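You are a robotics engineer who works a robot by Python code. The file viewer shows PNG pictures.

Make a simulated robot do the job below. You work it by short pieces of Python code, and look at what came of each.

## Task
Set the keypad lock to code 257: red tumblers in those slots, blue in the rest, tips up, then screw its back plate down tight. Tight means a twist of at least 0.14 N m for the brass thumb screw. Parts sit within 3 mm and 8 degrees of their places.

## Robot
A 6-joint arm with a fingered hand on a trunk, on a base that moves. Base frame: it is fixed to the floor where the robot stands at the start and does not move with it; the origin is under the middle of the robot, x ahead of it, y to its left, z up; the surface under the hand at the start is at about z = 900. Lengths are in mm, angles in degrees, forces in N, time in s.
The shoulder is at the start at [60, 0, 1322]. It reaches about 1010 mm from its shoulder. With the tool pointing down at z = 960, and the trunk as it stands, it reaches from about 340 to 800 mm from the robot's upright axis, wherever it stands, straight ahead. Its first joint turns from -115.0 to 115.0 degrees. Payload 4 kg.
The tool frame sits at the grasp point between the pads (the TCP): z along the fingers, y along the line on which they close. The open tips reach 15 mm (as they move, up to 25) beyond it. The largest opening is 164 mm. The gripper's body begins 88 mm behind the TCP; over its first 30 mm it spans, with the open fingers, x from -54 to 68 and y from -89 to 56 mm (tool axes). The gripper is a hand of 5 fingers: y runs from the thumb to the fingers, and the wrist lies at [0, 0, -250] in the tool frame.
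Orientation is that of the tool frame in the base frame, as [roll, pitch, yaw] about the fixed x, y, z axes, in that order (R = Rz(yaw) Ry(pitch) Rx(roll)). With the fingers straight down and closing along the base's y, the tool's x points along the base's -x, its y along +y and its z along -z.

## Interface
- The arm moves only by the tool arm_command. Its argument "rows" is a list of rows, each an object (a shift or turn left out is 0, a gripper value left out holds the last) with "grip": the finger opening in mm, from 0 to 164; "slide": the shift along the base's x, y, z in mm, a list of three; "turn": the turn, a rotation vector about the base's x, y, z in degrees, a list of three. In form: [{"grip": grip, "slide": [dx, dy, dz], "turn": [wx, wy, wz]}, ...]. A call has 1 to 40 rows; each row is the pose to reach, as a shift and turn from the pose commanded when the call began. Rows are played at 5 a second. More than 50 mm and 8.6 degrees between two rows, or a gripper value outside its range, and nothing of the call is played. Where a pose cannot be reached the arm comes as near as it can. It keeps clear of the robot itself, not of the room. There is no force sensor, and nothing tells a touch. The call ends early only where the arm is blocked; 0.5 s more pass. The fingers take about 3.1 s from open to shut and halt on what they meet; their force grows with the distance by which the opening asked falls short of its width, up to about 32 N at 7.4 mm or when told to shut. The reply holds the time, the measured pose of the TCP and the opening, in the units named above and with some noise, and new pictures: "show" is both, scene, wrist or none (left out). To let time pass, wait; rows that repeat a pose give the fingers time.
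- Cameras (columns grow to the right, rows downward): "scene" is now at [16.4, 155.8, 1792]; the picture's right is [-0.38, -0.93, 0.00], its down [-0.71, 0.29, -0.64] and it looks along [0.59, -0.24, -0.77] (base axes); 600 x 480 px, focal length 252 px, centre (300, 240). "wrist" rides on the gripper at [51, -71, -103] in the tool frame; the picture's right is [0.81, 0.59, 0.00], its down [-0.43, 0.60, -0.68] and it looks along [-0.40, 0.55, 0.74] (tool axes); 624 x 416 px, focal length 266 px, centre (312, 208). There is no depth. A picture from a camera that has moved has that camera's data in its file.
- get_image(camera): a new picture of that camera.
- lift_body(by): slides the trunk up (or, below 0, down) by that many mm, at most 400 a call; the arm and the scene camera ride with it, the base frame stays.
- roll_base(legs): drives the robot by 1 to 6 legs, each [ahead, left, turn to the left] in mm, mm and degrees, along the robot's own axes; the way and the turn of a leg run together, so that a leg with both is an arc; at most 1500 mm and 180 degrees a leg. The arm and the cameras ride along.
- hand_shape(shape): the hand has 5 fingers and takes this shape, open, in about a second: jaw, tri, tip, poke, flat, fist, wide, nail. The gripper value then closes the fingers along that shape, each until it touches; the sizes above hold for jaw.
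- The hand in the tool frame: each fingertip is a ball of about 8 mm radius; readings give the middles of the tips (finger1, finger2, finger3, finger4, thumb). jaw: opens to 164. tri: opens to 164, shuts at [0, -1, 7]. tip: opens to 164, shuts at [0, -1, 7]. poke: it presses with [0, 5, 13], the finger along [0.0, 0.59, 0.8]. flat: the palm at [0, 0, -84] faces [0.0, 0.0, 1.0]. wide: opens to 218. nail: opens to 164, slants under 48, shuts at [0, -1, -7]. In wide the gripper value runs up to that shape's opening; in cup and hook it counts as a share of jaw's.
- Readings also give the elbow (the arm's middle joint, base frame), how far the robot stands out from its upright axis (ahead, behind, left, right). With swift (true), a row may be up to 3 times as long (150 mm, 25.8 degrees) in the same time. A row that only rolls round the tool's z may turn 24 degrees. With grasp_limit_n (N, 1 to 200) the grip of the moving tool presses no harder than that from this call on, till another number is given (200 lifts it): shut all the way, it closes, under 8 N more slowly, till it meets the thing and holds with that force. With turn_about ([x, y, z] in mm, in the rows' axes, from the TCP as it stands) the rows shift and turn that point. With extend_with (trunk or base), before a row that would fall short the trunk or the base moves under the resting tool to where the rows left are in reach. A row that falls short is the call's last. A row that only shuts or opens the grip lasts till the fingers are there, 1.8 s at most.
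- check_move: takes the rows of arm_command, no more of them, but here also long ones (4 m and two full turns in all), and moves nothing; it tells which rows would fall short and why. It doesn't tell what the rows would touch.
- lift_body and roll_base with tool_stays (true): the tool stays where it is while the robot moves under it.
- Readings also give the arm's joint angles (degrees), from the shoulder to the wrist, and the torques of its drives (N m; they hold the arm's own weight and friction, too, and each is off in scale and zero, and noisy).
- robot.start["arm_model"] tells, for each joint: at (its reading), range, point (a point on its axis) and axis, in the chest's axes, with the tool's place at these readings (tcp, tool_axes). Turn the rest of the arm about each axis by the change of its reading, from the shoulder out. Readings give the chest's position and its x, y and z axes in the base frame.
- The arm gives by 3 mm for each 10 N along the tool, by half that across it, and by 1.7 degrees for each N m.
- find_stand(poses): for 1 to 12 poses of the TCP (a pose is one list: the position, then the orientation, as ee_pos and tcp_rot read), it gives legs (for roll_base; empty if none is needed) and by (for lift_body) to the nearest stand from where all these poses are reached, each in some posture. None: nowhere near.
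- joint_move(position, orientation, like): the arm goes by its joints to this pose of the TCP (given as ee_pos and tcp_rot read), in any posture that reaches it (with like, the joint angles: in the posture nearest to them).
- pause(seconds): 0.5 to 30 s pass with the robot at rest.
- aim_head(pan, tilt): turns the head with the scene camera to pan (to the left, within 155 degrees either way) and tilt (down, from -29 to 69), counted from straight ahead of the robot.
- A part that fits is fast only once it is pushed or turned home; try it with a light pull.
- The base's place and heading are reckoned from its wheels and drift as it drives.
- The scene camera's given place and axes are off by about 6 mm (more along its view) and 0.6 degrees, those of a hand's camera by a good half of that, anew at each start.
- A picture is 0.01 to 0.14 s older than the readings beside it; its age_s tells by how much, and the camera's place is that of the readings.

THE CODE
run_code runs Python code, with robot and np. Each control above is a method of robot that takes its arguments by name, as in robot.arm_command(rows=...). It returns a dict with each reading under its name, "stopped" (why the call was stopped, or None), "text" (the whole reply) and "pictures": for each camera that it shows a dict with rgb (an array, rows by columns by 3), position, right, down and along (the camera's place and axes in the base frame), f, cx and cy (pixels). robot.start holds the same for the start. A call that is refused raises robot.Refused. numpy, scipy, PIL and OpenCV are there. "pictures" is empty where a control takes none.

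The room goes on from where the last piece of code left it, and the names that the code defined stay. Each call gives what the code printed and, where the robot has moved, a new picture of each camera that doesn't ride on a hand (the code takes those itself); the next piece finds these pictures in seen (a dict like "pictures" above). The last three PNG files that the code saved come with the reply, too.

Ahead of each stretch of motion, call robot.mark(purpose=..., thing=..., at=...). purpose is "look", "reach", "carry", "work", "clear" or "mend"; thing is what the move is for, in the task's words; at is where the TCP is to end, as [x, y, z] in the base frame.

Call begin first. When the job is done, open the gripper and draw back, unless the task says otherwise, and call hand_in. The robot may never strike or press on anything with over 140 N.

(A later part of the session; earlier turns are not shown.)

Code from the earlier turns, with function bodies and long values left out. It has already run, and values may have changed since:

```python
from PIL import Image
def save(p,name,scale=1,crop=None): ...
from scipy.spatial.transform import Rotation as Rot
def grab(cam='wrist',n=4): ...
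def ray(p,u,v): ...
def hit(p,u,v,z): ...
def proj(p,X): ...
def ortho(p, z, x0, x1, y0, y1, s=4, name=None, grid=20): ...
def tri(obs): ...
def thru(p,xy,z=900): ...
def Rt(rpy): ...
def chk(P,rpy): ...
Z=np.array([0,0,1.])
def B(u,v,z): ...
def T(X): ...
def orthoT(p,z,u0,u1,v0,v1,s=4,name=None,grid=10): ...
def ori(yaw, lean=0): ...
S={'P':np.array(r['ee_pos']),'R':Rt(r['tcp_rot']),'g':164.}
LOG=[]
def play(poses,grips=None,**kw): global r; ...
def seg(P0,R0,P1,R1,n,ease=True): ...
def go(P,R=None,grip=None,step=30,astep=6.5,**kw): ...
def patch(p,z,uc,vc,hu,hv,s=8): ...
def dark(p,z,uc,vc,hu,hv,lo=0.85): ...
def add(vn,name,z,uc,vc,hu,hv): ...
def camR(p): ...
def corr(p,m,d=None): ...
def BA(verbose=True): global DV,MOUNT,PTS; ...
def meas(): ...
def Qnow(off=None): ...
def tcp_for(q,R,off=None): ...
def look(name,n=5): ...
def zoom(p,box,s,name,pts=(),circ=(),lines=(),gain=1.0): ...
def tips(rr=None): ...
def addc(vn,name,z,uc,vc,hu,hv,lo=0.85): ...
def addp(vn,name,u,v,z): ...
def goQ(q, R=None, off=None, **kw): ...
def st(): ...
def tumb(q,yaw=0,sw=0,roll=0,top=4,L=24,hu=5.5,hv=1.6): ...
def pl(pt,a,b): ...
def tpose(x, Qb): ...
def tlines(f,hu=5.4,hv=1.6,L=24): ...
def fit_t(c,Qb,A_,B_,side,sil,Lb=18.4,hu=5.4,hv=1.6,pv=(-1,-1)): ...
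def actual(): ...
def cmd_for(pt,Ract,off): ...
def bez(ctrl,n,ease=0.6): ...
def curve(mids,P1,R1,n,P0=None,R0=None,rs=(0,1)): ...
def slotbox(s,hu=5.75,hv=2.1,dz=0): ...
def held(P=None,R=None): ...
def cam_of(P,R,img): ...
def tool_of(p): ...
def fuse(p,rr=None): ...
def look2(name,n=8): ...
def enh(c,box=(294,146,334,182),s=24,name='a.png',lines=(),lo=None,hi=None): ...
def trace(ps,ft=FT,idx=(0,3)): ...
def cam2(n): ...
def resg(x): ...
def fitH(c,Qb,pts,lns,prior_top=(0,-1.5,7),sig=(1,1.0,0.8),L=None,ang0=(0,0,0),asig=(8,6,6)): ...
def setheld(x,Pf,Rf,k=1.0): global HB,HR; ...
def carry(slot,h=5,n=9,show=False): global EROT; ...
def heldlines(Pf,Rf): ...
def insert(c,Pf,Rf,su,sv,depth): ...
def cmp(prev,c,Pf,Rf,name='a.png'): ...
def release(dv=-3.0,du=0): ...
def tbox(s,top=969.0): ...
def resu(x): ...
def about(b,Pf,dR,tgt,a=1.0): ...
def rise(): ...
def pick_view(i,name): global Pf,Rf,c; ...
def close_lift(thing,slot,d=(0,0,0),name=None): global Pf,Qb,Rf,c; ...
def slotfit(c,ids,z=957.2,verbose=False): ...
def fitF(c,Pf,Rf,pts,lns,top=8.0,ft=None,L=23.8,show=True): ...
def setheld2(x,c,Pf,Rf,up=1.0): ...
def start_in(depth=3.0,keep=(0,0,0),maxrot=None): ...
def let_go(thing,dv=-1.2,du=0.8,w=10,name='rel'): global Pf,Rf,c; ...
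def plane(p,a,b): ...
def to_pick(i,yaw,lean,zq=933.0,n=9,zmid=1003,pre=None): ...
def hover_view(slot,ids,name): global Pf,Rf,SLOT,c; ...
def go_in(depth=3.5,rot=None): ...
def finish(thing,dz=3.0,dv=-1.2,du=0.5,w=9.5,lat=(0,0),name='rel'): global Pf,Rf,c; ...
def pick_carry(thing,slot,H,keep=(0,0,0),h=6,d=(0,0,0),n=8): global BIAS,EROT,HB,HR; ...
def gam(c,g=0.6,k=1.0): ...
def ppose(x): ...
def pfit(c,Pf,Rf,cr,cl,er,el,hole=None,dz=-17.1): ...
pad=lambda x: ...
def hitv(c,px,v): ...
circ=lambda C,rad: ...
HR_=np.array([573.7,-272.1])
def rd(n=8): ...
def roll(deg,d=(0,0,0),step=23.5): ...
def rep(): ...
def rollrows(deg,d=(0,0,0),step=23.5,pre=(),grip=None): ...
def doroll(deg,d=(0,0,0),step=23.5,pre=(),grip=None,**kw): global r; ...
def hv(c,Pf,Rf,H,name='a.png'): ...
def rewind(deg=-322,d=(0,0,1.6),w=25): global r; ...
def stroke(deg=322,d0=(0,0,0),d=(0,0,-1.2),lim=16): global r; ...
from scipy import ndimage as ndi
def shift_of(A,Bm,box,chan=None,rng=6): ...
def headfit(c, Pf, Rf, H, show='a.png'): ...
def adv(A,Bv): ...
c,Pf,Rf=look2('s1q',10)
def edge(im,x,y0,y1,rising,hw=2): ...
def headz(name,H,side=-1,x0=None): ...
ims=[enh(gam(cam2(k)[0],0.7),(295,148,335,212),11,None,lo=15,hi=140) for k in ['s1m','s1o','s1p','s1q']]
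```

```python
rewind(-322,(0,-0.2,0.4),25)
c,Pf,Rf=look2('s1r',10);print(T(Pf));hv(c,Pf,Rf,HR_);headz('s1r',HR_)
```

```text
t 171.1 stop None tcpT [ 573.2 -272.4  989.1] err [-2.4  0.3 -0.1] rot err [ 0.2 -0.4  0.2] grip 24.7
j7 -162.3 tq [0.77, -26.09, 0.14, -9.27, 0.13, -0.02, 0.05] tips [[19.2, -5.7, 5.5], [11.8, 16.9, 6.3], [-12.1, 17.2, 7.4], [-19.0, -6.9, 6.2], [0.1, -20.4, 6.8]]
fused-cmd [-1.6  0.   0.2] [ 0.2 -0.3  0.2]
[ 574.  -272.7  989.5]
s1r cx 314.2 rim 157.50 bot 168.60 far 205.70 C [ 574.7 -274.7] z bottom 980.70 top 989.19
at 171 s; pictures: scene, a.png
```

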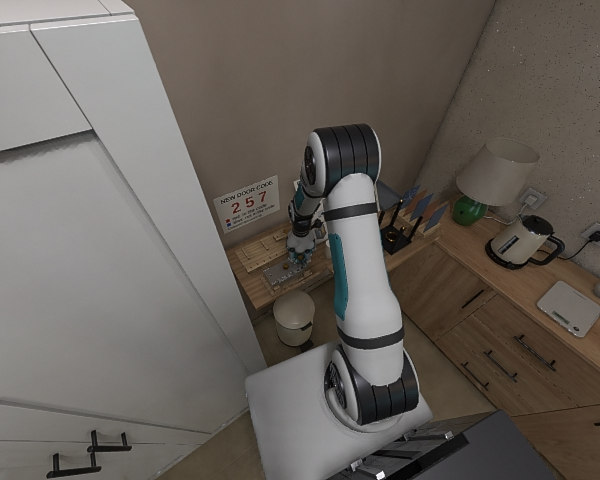

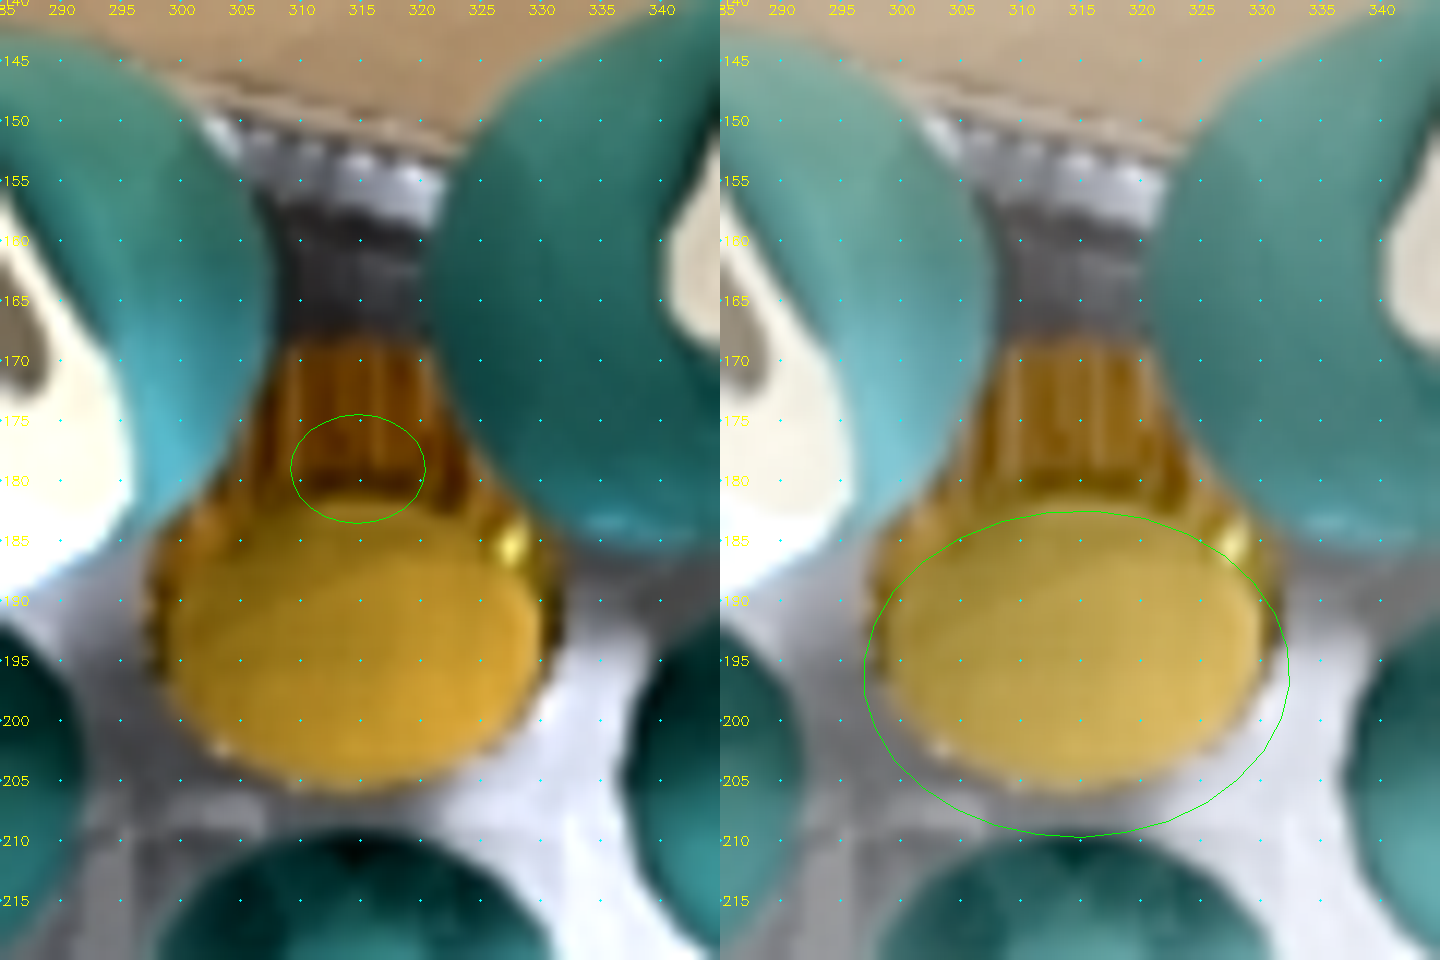

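```python
stroke(322,(0,0,0),(0,0,-0.3))
```

```text
t 175.4 stop None tcpT [ 573.2 -272.1  988.8] err [-2.4  0.6 -0.1] rot err [-0.2  0.1  0.1] grip 13.2
j7 160.7 tq [0.6, -27.45, 0.23, -9.7, 0.21, 0.23, 0.26] tips [[12.0, -7.1, 7.2], [11.2, 8.6, 6.3], [-5.7, 11.9, 6.3], [-12.6, -0.2, 5.1], [0.2, -13.4, 5.8]]
at 175 s; pictures: scene
```

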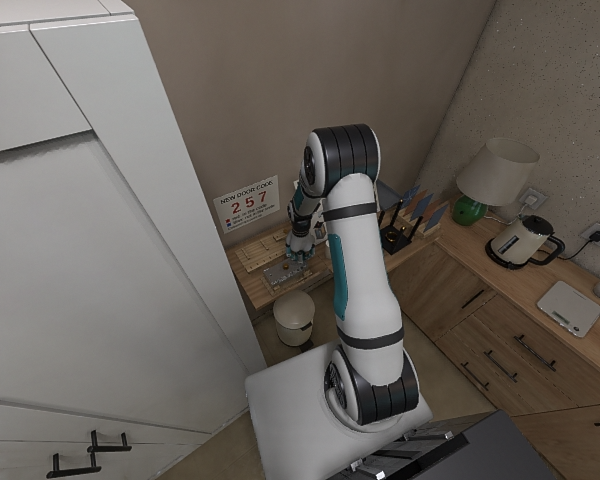

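```python
idle=[q['joint torques'][6] for q in LOG[-24:-1]];print(np.round(idle,2),np.mean(idle),np.std(idle))
for i in range(2):
    r=robot.pause(seconds=0.5);print(r['t'],r['joint torques'],r['joint angles'][6],r['fingertips'])
c,Pf,Rf=look2('s1s',6);save(c,'b.png',2)
```

```text
[0.1 0.1 0.  0.  0.1 0.1 0.1 0.  0.  0.1 0.1 0.  0.1 0.  0.  0.  0.1 0.1
 0.1 0.1 0.1 0.  0.1] 0.0573913043478261 0.031237852081193146
175.9 [-0.34, -25.87, 0.21, -10.0, 0.67, 0.15, 0.32] 160.5 [[11.8, -6.0, 6.2], [10.3, 9.8, 6.0], [-6.4, 10.9, 6.2], [-13.5, -1.8, 4.9], [0.4, -13.6, 6.4]]
176.5 [-0.47, -25.69, -0.04, -9.58, 0.96, 0.19, 0.3] 160.5 [[12.3, -5.4, 5.2], [8.9, 9.9, 5.5], [-7.8, 10.7, 6.1], [-12.4, -4.2, 5.9], [0.1, -13.5, 5.5]]
fused-cmd [-3.   0.   0.7] [-0.1  0.1  0.5]
at 176 s; pictures: scene, b.png
```

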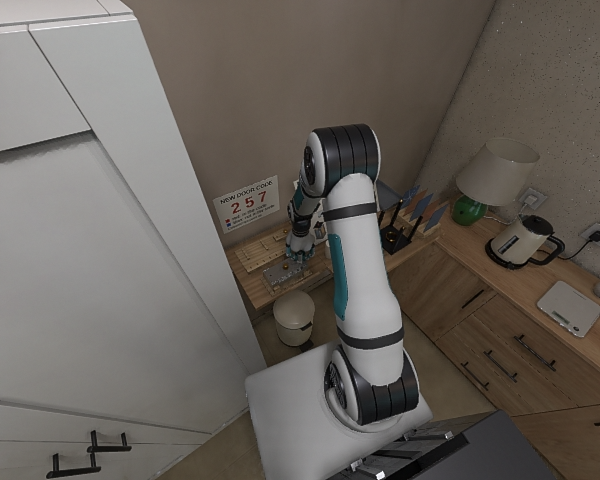

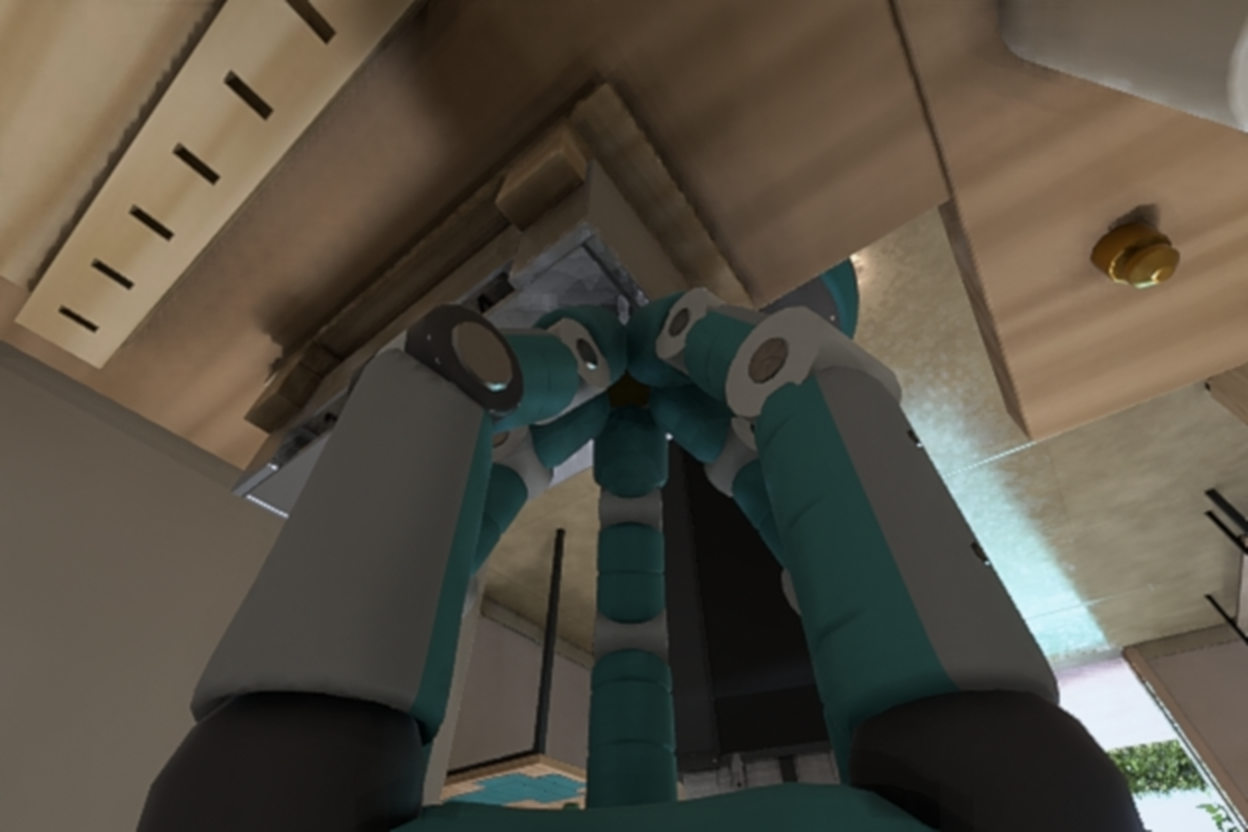

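```python
def fl(v): return [float(a) for a in v]
def playroll(pts,degs,grips=None,**kw):
    # poses as positions and rolls about the tool's z from the commanded pose
    global r
    ax=S['R'].apply([0,0,1])
    rows=[{'slide':fl(p-S['P']),'turn':fl(ax*a)} for p,a in zip(pts,degs)]
    if grips is not None:
        for w,g in zip(rows,grips):
            if g is not None: w['grip']=float(g)
    r=robot.arm_command(rows=rows,**kw);LOG.append(r)
    S['P']=np.array(pts[-1]);S['R']=S['R']*Rot.from_euler('z',degs[-1],degrees=True)
    e=(Rt(r['tcp_rot'])*S['R'].inv()).as_rotvec(degrees=True)
    print('t',r['t'],'stop',r['stopped'],'tcpT',T(r['ee_pos']),'err',T(np.array(r['ee_pos'])-S['P']),'rot err',T(e),'grip',r['grip_width']);rep()
    if r['stopped']: print(r['text'])
P=S['P'].copy();R=S['R']
robot.mark(purpose='clear',thing='brass thumb screw',at=list(P+Z*26))
playroll([P,P+Z*2,P+Z*11,P+Z*26],[0,0,0,-8],[27]*4)
c,Pf,Rf=look2('s1t',6);save(c,'b.png',2)
BIAS=B(-2.0,0.2,0.5)
SC2=np.array([761.5,-317.8,943.0]);P1=B(*SC2)-BIAS
P0=S['P'].copy();n=10
Pa=P1+B(0,2,21)
pts,s=bez([P0,P0+B(50,0,22),Pa+B(-22,36,36),Pa],n,ease=0.25)
yaw0=-91+8;tot=-(72-yaw0)
degs=[tot*min(1,(i+1)/8) for i in range(n)]
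pts=list(pts)+[P1+Z*h for h in (11,4,0)];degs+=[tot]*3
for p,a in zip(pts,degs):
    q=S['R']*Rot.from_euler('z',a,degrees=True);print(T(p).round(0),round(a),T(p+q.apply([68,-89,-100])).round(0))
print(T((S['R']*Rot.from_euler('z',tot,degrees=True)*ori(72,0).inv()).as_rotvec(degrees=True)))
```

```text
t 178.6 stop None tcpT [ 572.  -272.4 1016. ] err [-3.6  0.3  1.1] rot err [-0.   0.   0.1] grip 27.9
j7 152.7 tq [0.57, -24.51, 0.2, -10.43, 0.0, 0.16, 0.1] tips [[21.5, -7.9, 6.1], [12.7, 17.6, 5.6], [-12.9, 18.5, 5.9], [-19.2, -6.7, 6.4], [0.6, -20.7, 5.4]]
fused-cmd [-3.2  0.7  1.2] [-0.1  0.1  0.1]
[ 589. -273. 1019.] -19 [ 699. -294. 1119.]
[ 607. -273. 1021.] -39 [ 718. -257. 1121.]
[ 629. -275. 1021.] -58 [ 728. -222. 1121.]
[ 654. -277. 1017.] -78 [ 730. -195. 1117.]
[ 680. -281. 1011.] -97 [ 724. -178. 1111.]
[ 705. -286. 1002.] -116 [ 713. -174. 1102.]
[ 727. -292.  993.] -136 [ 697. -184. 1093.]
[ 744. -300.  982.] -155 [ 680. -207. 1082.]
[ 756. -308.  972.] -155 [ 692. -216. 1072.]
[ 764. -316.  964.] -155 [ 700. -224. 1063.]
[ 764. -318.  954.] -155 [ 700. -226. 1053.]
[ 764. -318.  946.] -155 [ 700. -226. 1046.]
[ 764. -318.  942.] -155 [ 700. -226. 1042.]
[-0.  -0.   0.1]
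at 179 s; pictures: scene, b.png
```

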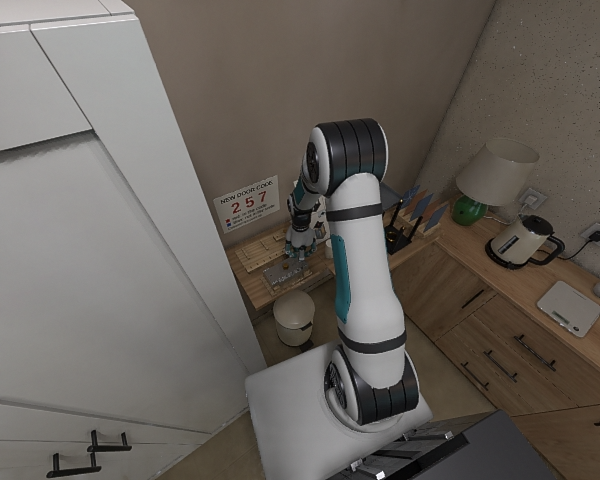

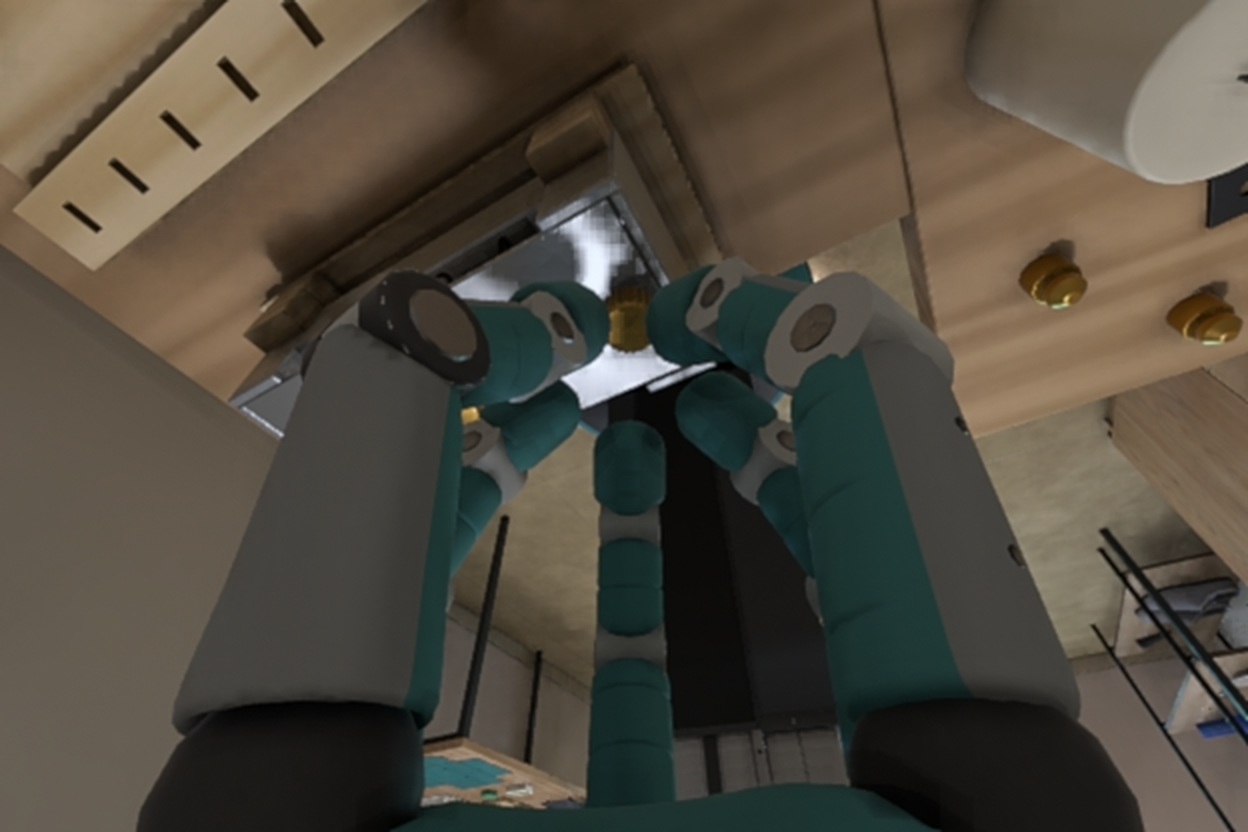

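```python
robot.mark(purpose='reach',thing='brass thumb screw',at=list(P1))
playroll(pts,degs,[27]*len(pts))
c,Pf,Rf=look2('s2',8);save(c,'b.png',2);print(T(Pf));hv(c,Pf,Rf,HR_)
print(headfit(c,Pf,Rf,SC2[:2]))
```

```text
Traceback (most recent call last):
  File "code123", line 2, in <module>
    playroll(pts,degs,[27]*len(pts))
    ~~~~~~~~^^^^^^^^^^^^^^^^^^^^^^^^
  File "code122", line 10, in playroll
    r=robot.arm_command(rows=rows,**kw);LOG.append(r)
Refused: row 1 steps farther than a row can; nothing moved
at 179 s; pictures: scene
```

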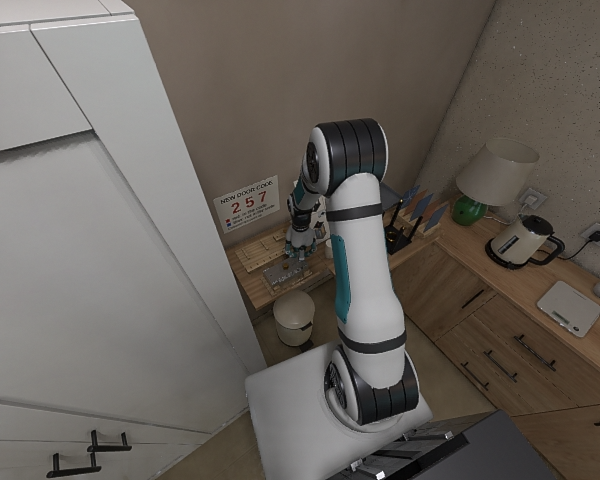

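```python
n=20
pts,s=bez([P0,P0+B(50,0,22),Pa+B(-22,36,36),Pa],n,ease=0.25)
degs=[tot*min(1,(i+1)/18.3) for i in range(n)]
pts=list(pts)+[P1+Z*h for h in (12,4,0)];degs+=[tot]*3
for p,a in list(zip(pts,degs))[8:]:
    q=S['R']*Rot.from_euler('z',a,degrees=True);kn=[T(p+q.apply([69*np.cos(t),69*np.sin(t),-48])) for t in np.radians([-18,54,126,198,270])]
    print(T(p).round(0),round(a),T(p+q.apply([68,-89,-100])).round(0),'knuckle vmin %.0f umax %.0f'%(min(k[1] for k in kn),max(k[0] for k in kn)))
robot.mark(purpose='reach',thing='brass thumb screw',at=list(P1))
playroll(pts,degs,[27]*len(pts))
c,Pf,Rf=look2('s2',8);save(c,'b.png',2);print(T(Pf));hv(c,Pf,Rf,HR_)
orthoT(gam(c,0.8),941,735,790,-350,-285,12,'c.png',5)
```

```text
[ 667. -279. 1014.] -76 [ 745. -198. 1114.] knuckle vmin -339 umax 735
[ 680. -281. 1011.] -85 [ 745. -190. 1111.] knuckle vmin -338 umax 745
[ 693. -283. 1007.] -93 [ 744. -183. 1107.] knuckle vmin -345 umax 753
[ 705. -286. 1002.] -102 [ 741. -180. 1102.] knuckle vmin -352 umax 761
[ 716. -289.  998.] -110 [ 736. -178. 1098.] knuckle vmin -357 umax 778
[ 727. -292.  993.] -119 [ 730. -180. 1093.] knuckle vmin -361 umax 792
[ 736. -296.  987.] -127 [ 723. -184. 1087.] knuckle vmin -364 umax 804
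[ 744. -300.  982.] -136 [ 715. -191. 1082.] knuckle vmin -366 umax 813
[ 751. -304.  977.] -144 [ 706. -201. 1077.] knuckle vmin -366 umax 819
[ 756. -308.  972.] -152 [ 697. -213. 1072.] knuckle vmin -365 umax 823
[ 760. -312.  968.] -155 [ 697. -220. 1068.] knuckle vmin -368 umax 826
[ 764. -316.  964.] -155 [ 700. -224. 1063.] knuckle vmin -372 umax 829
[ 764. -318.  954.] -155 [ 700. -226. 1054.] knuckle vmin -374 umax 829
[ 764. -318.  946.] -155 [ 700. -226. 1046.] knuckle vmin -374 umax 829
[ 764. -318.  942.] -155 [ 700. -226. 1042.] knuckle vmin -374 umax 829
t 183.4 stop None tcpT [ 761.2 -316.8  944.1] err [-2.3  1.2  1.6] rot err [ 0. -0.  0.] grip 27.9
j7 -0.7 tq [0.77, -36.0, 0.08, -12.78, 0.0, 0.07, 0.05] tips [[21.5, -7.9, 6.1], [12.7, 17.6, 5.6], [-12.9, 18.5, 5.9], [-19.2, -6.7, 6.4], [0.6, -20.7, 5.4]]
fused-cmd [-1.6  1.5  1.9] [-0.  -0.1  0. ]
[ 761.9 -316.5  944.4]
at 183 s; pictures: scene, b.png, a.png, c.png
```

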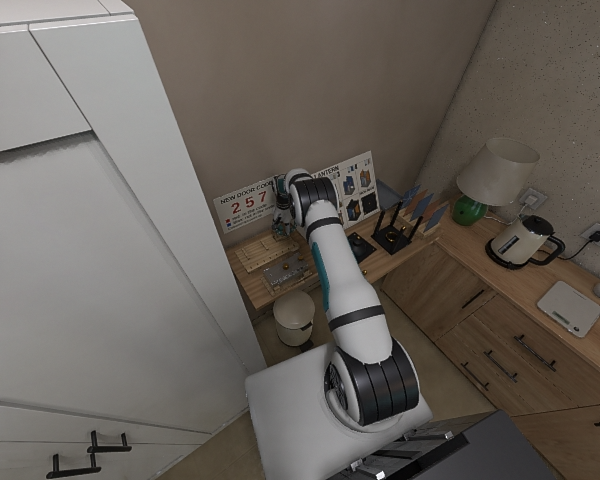

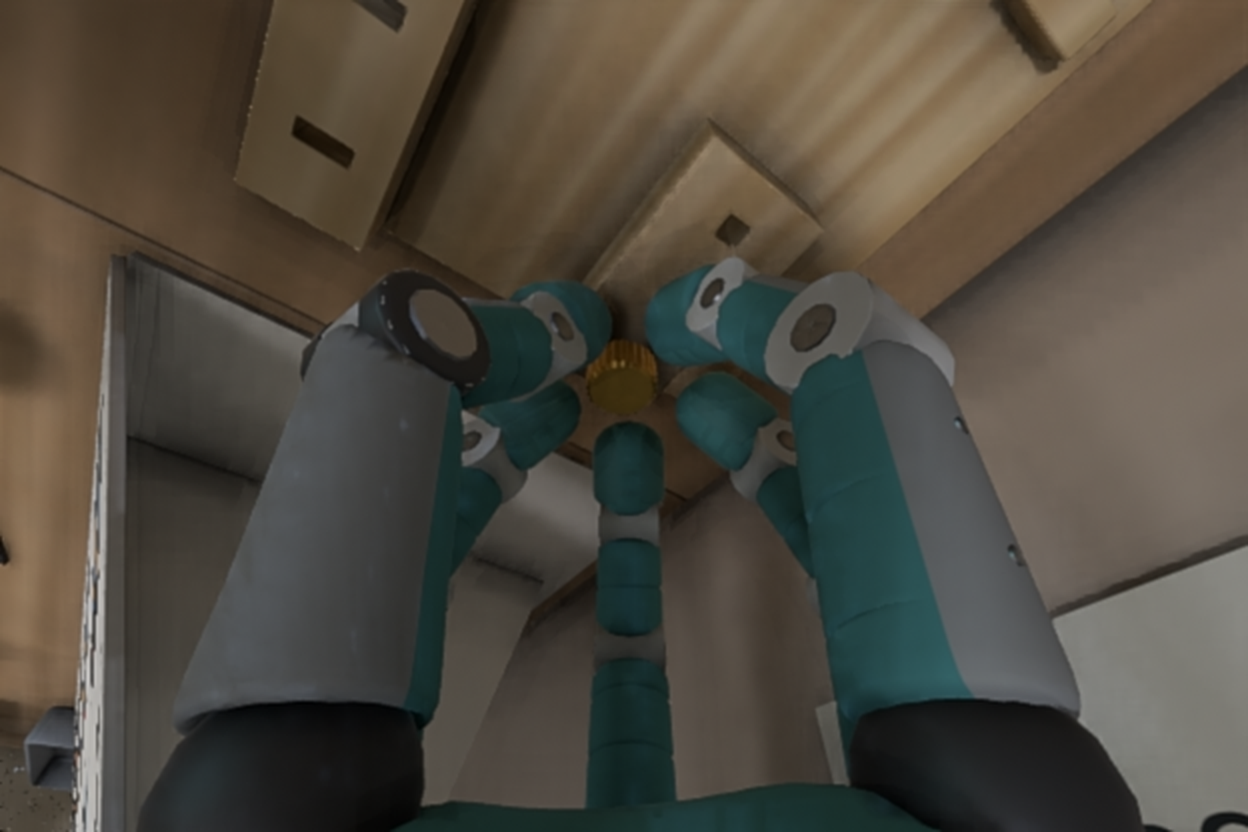

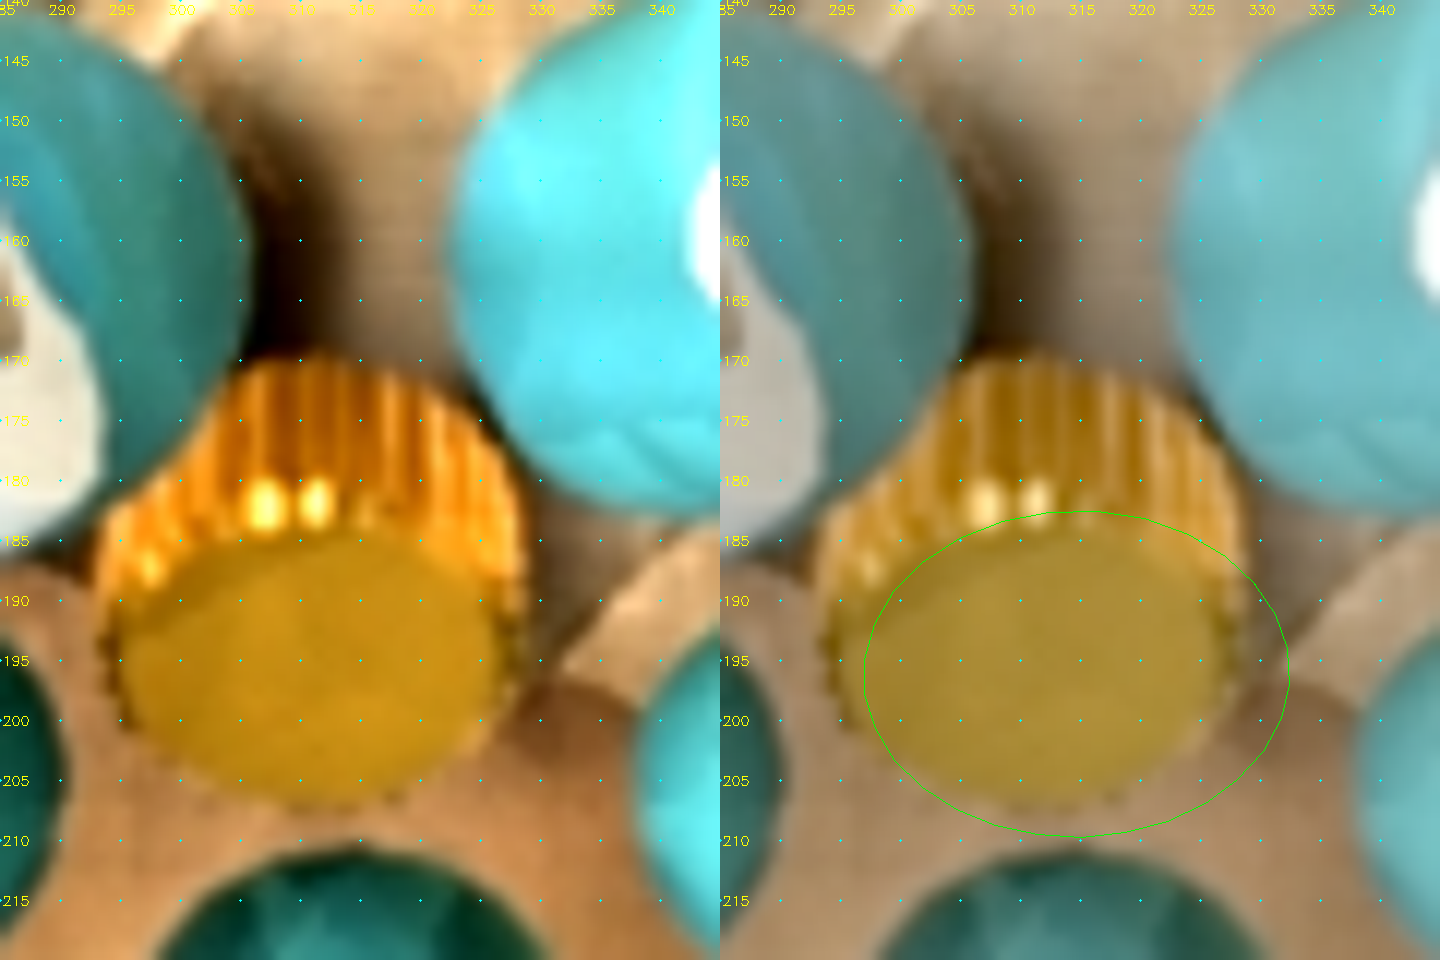

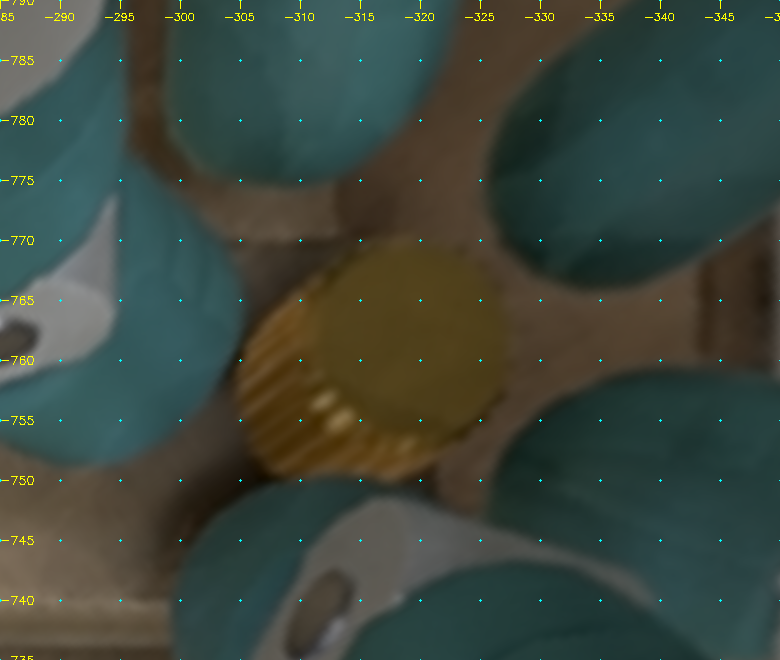

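```python
P=S['P']+B(-0.5,-1.9,-0.7)
BIAS=B(-2.0,0.3,0.9)
HL_=np.array([573.9,-139.0]);P1=B(*HL_,1010)-BIAS
lift=[P+Z*4,P+Z*13,P+B(-1,2,22)]
P0=lift[-1];n=21
pts,s=bez([P0,P0+B(-16,42,48),P1+B(30,-20,34),P1],n,ease=0.2)
degs=[-172.5*(i+1)/n for i in range(n)]
for p,a in list(zip(pts,degs)):
    q=S['R']*Rot.from_euler('z',a,degrees=True);kn=[T(p+q.apply([65*np.cos(t),65*np.sin(t),-48])) for t in np.radians([-18,54,126,198,270])]
    print(T(p).round(0),round(a),T(p+q.apply([68,-89,-100])).round(0),'knuckle vmin %.0f umax %.0f'%(min(k[1] for k in kn),max(k[0] for k in kn)))
robot.mark(purpose='carry',thing='brass thumb screw',at=list(P1-Z*19))
playroll([P,P]+lift+list(pts),[0]*5+degs,[None]+[6]*(4+n),grasp_limit_n=20)
c,Pf,Rf=look2('s2h',10);save(c,'b.png',2);print(T(Pf))
enh(c,(290,135,340,215),14,'a.png',lines=[circ([*HL_,973.7],3.1),[Pf+Rf.apply([0,0,z]) for z in (10,40)]])
orthoT(gam(c,0.8),973.7,530,620,-175,-115,10,'c.png',5);print('axis',T(Pf+Rf.apply([0,0,37])))
```

```text
[ 760. -313.  969.] -8 [ 683. -231. 1069.] knuckle vmin -370 umax 818
[ 756. -306.  975.] -16 [ 668. -236. 1075.] knuckle vmin -368 umax 809
[ 751. -299.  981.] -25 [ 654. -242. 1081.] knuckle vmin -363 umax 807
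[ 744. -291.  987.] -33 [ 640. -248. 1087.] knuckle vmin -355 umax 805
[ 736. -281.  992.] -41 [ 627. -254. 1092.] knuckle vmin -346 umax 799
[ 727. -271.  998.] -49 [ 615. -260. 1098.] knuckle vmin -334 umax 792
[ 717. -261. 1003.] -58 [ 605. -265. 1103.] knuckle vmin -321 umax 781
[ 705. -249. 1008.] -66 [ 595. -270. 1108.] knuckle vmin -306 umax 769
[ 693. -238. 1012.] -74 [ 587. -274. 1112.] knuckle vmin -292 umax 754
[ 681. -226. 1016.] -82 [ 581. -277. 1116.] knuckle vmin -285 umax 738
[ 668. -215. 1019.] -90 [ 576. -279. 1119.] knuckle vmin -277 umax 721
[ 655. -203. 1021.] -99 [ 573. -280. 1121.] knuckle vmin -267 umax 713
[ 642. -192. 1022.] -107 [ 573. -280. 1123.] knuckle vmin -257 umax 704
[ 631. -182. 1023.] -115 [ 574. -279. 1123.] knuckle vmin -247 umax 694
[ 619. -173. 1023.] -123 [ 577. -277. 1123.] knuckle vmin -236 umax 684
[ 609. -165. 1023.] -131 [ 582. -273. 1123.] knuckle vmin -224 umax 674
[ 600. -157. 1021.] -140 [ 589. -269. 1121.] knuckle vmin -212 umax 663
[ 592. -151. 1019.] -148 [ 597. -263. 1119.] knuckle vmin -206 umax 652
[ 585. -146. 1016.] -156 [ 606. -256. 1116.] knuckle vmin -205 umax 641
[ 580. -142. 1013.] -164 [ 616. -248. 1113.] knuckle vmin -205 umax 634
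[ 576. -139. 1009.] -172 [ 627. -239. 1109.] knuckle vmin -204 umax 635
t 189.8 stop None tcpT [ 572.9 -138.1 1010.4] err [-3.   1.2  1.3] rot err [ 0.  -0.  -0.3] grip 13.9
j7 -159.3 tq [0.8, -23.71, 0.07, -9.66, 0.11, 0.13, 0.08] tips [[12.7, -4.5, 5.8], [8.0, 11.1, 5.3], [-7.1, 11.8, 5.8], [-12.7, -3.4, 6.5], [0.1, -13.0, 6.1]]
fused-cmd [-2.3  1.4  1.5] [ 0.  -0.  -0.3]
[ 573.6 -137.9 1010.6]
axis [ 573.6 -137.9  973.6]
at 190 s; pictures: scene, b.png, a.png, c.png
```

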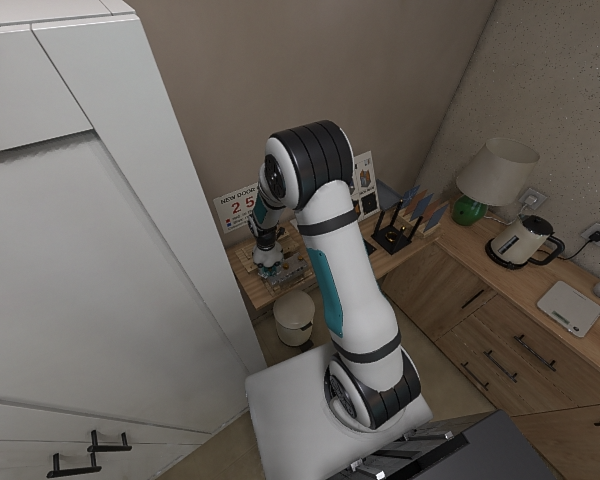

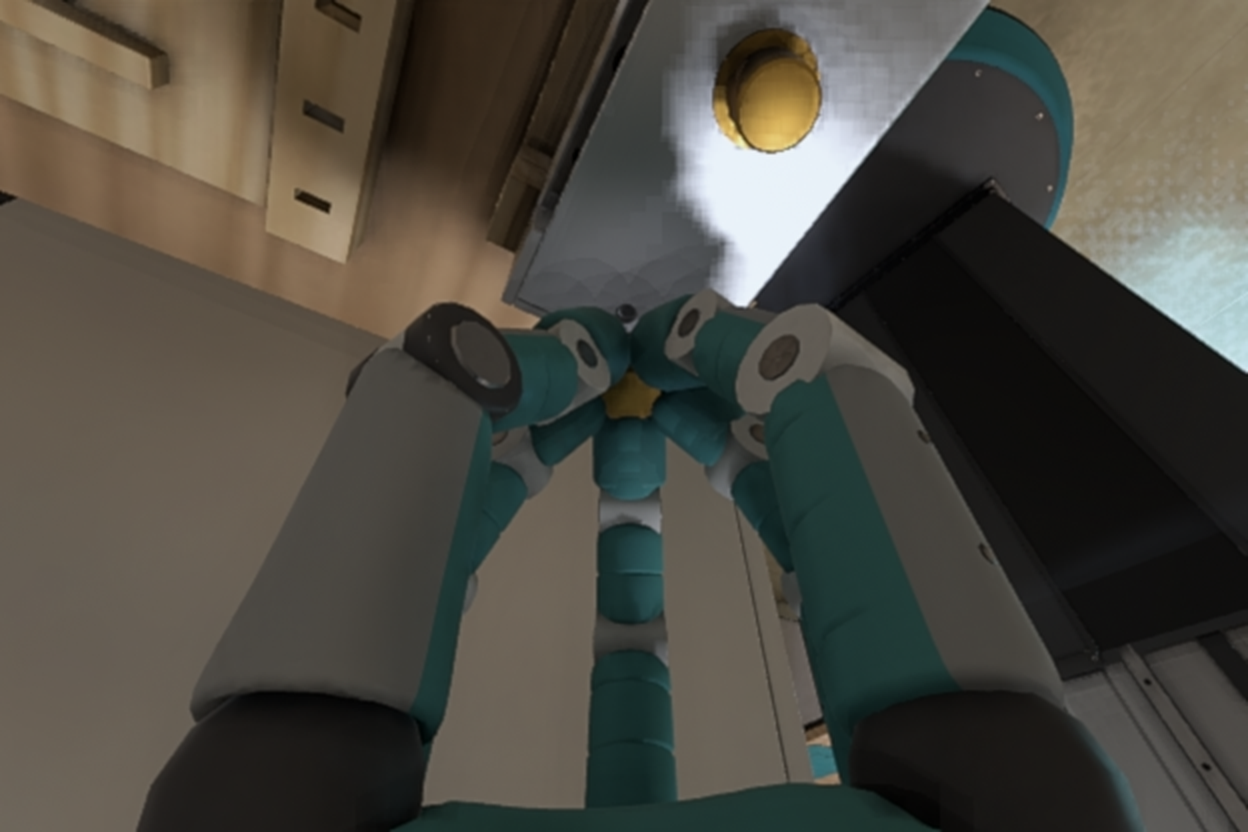

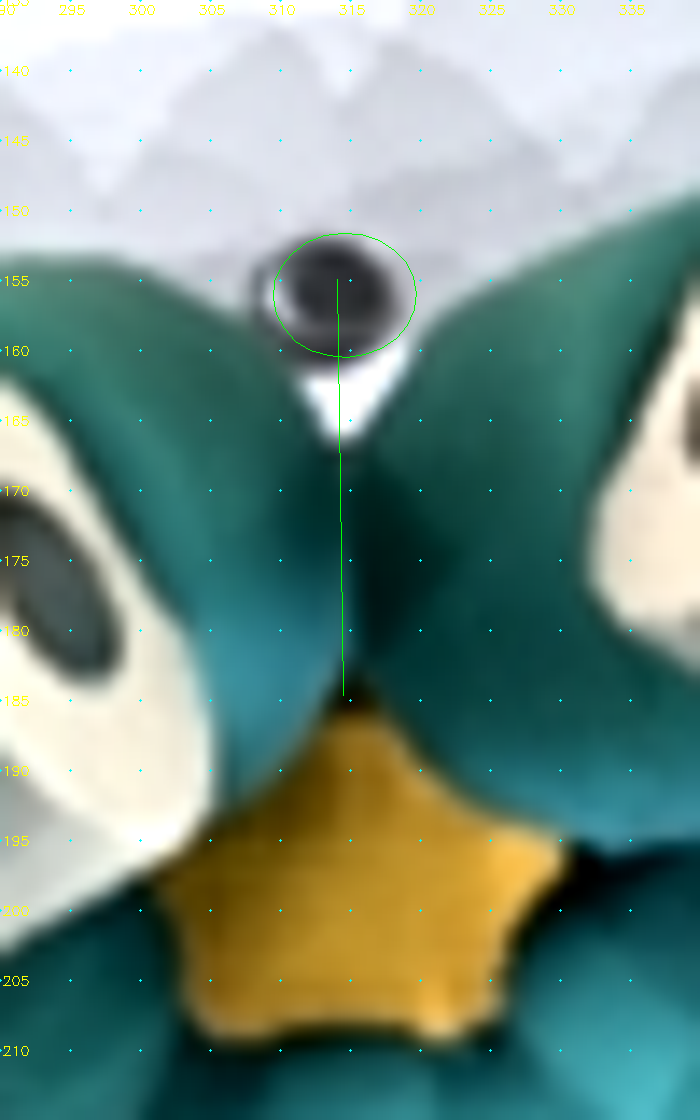

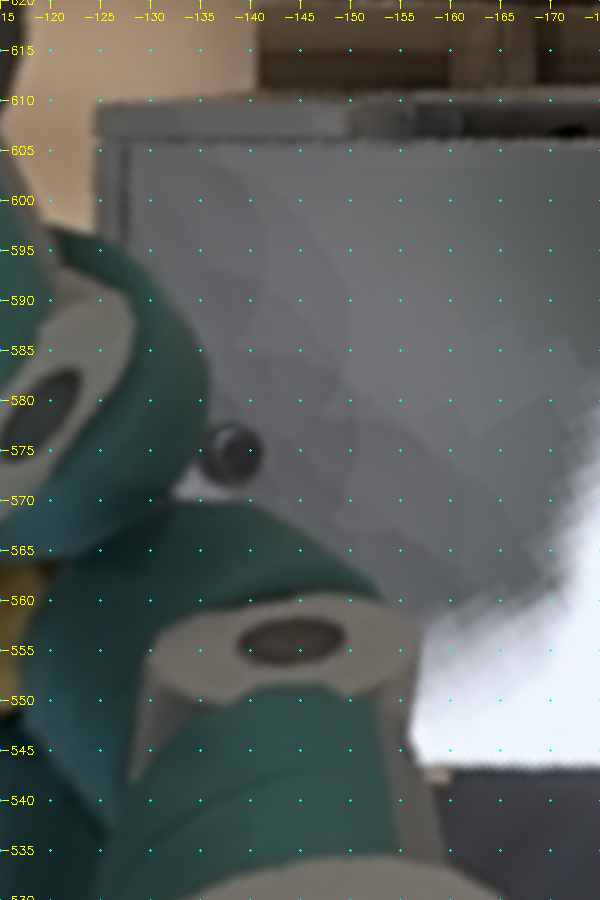

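```python
tq0=np.array(r['joint torques'])
P=S['P']+B(0.8,-0.3,0);zc=P[2]
playroll([P+Z*(z-zc) for z in (1003.5,999,995.5,992.5,990.5,989.2)],[0]*6);print(np.array(r['joint torques'])-tq0)
c,Pf,Rf=look2('s2i',10);print(T(Pf));hv(c,Pf,Rf,HL_);save(c,'b.png',1.5)
```

```text
t 191.5 stop None tcpT [ 575.1 -138.7  990.9] err [-1.6  0.9  1.7] rot err [-0.   0.1 -0.1] grip 13.6
j7 -159.2 tq [0.0, -23.45, 0.09, -10.4, 0.36, -0.39, 0.03] tips [[12.7, -4.5, 5.8], [8.0, 11.1, 5.3], [-7.1, 11.8, 5.8], [-12.7, -3.4, 6.5], [0.1, -13.0, 6.1]]
[-0.8  0.3  0.  -0.7  0.2 -0.5 -0.1]
fused-cmd [-2.6  1.   2. ] [ 0.   0.2 -0.1]
[ 574.1 -138.6  991.2]
at 192 s; pictures: scene, a.png, b.png
```

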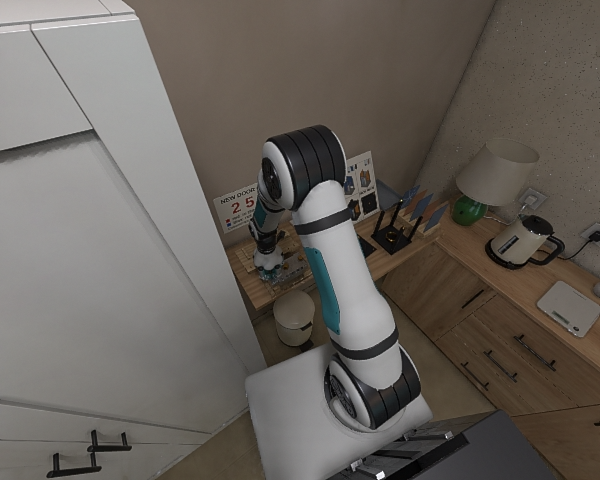

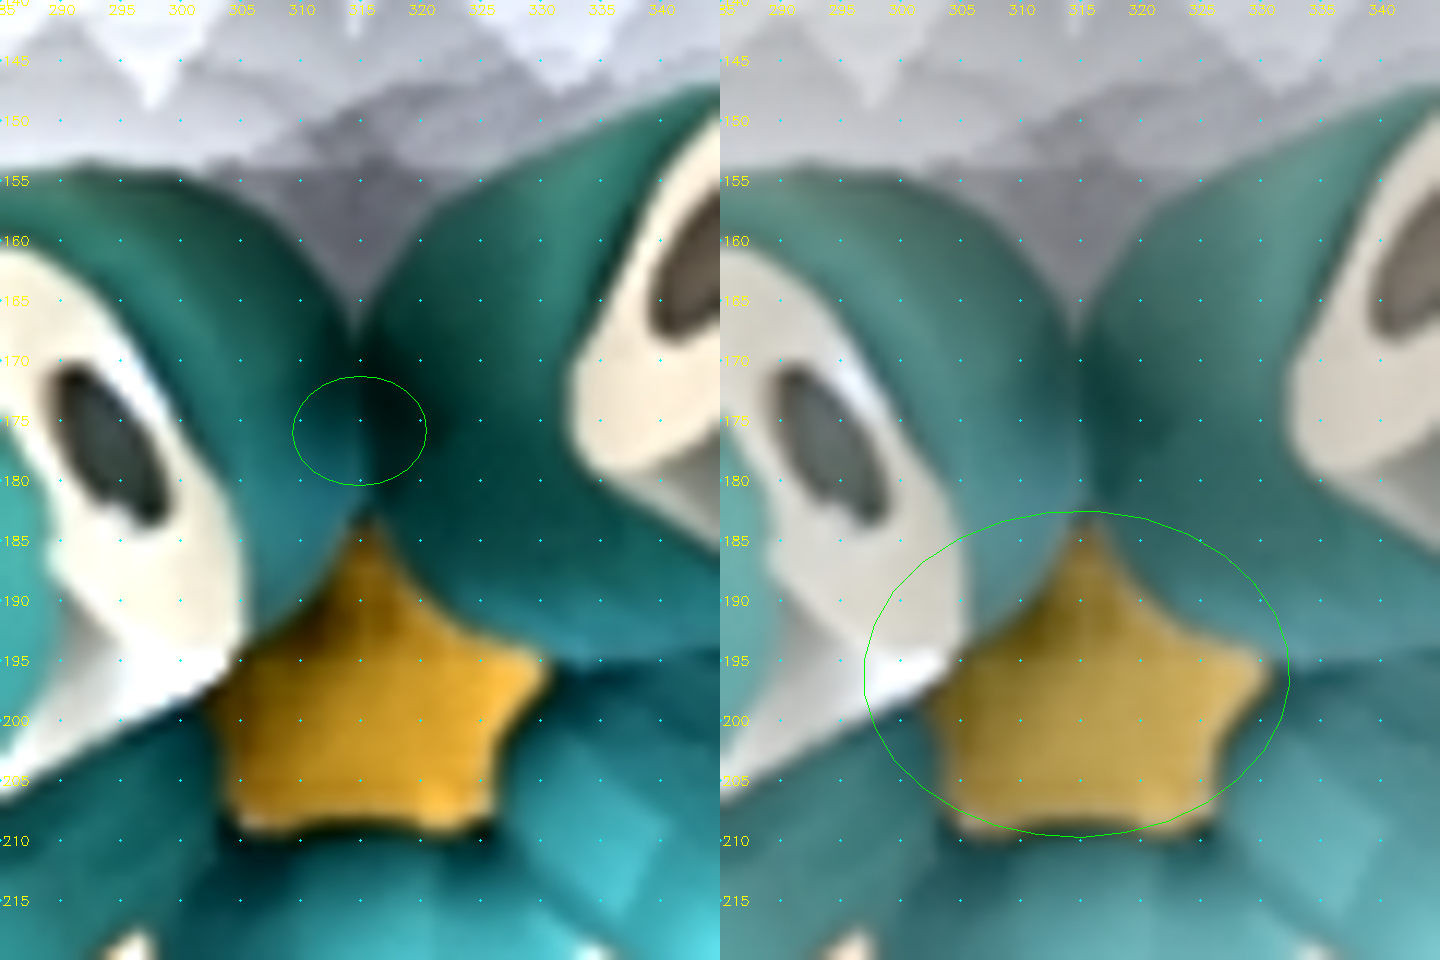

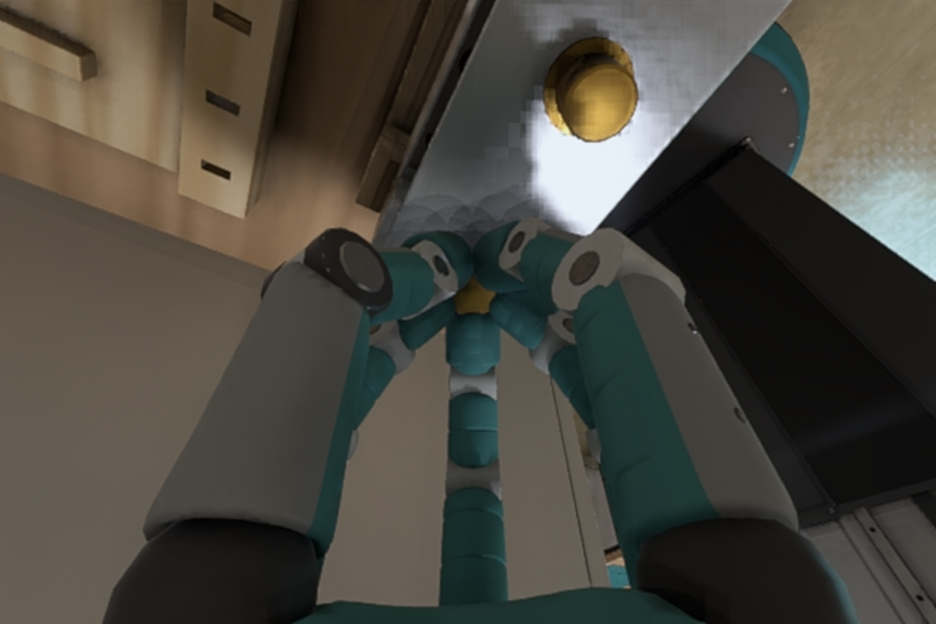

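```python
robot.mark(purpose='work',thing='brass thumb screw',at=list(S['P']-Z*1))
doroll(321,(-0.5,0,-1.2),grasp_limit_n=16)
if r['joint torques'][6]<0.16:
    rewind(-322,(0,0,1.8),25)
    c,Pf,Rf=look2('s2m',10);print(T(Pf));hv(c,Pf,Rf,HL_);print(headfit(c,Pf,Rf,HL_));save(c,'b.png',1.5)
```

```text
t 194.8 stop None tcpT [ 573.9 -139.3  989.4] err [-2.3  0.3  1.4] rot err [0.1 0.2 0. ] grip 14.7
j7 161.5 tq [-0.14, -22.75, 0.01, -8.29, 0.35, 0.13, 0.1] tips [[12.7, -4.5, 5.8], [8.0, 11.1, 5.3], [-7.1, 11.8, 5.8], [-12.7, -3.4, 6.5], [0.1, -13.0, 6.1]]
t 199.4 stop None tcpT [ 575.2 -138.   990. ] err [-1.   1.6  0.2] rot err [-0.   0.1  0.1] grip 24.5
j7 -160.4 tq [1.0, -24.34, 0.17, -8.71, 0.11, -0.04, 0.08] tips [[19.9, -5.9, 7.1], [12.3, 15.6, 7.2], [-11.6, 15.7, 6.8], [-19.1, -6.7, 6.2], [0.0, -21.7, 7.0]]
fused-cmd [-1.3  2.1  0.7] [-0.   0.1  0.1]
[ 574.9 -137.5  990.5]
[991.4  -1.5   8.6]
at 199 s; pictures: scene, a.png, b.png
```

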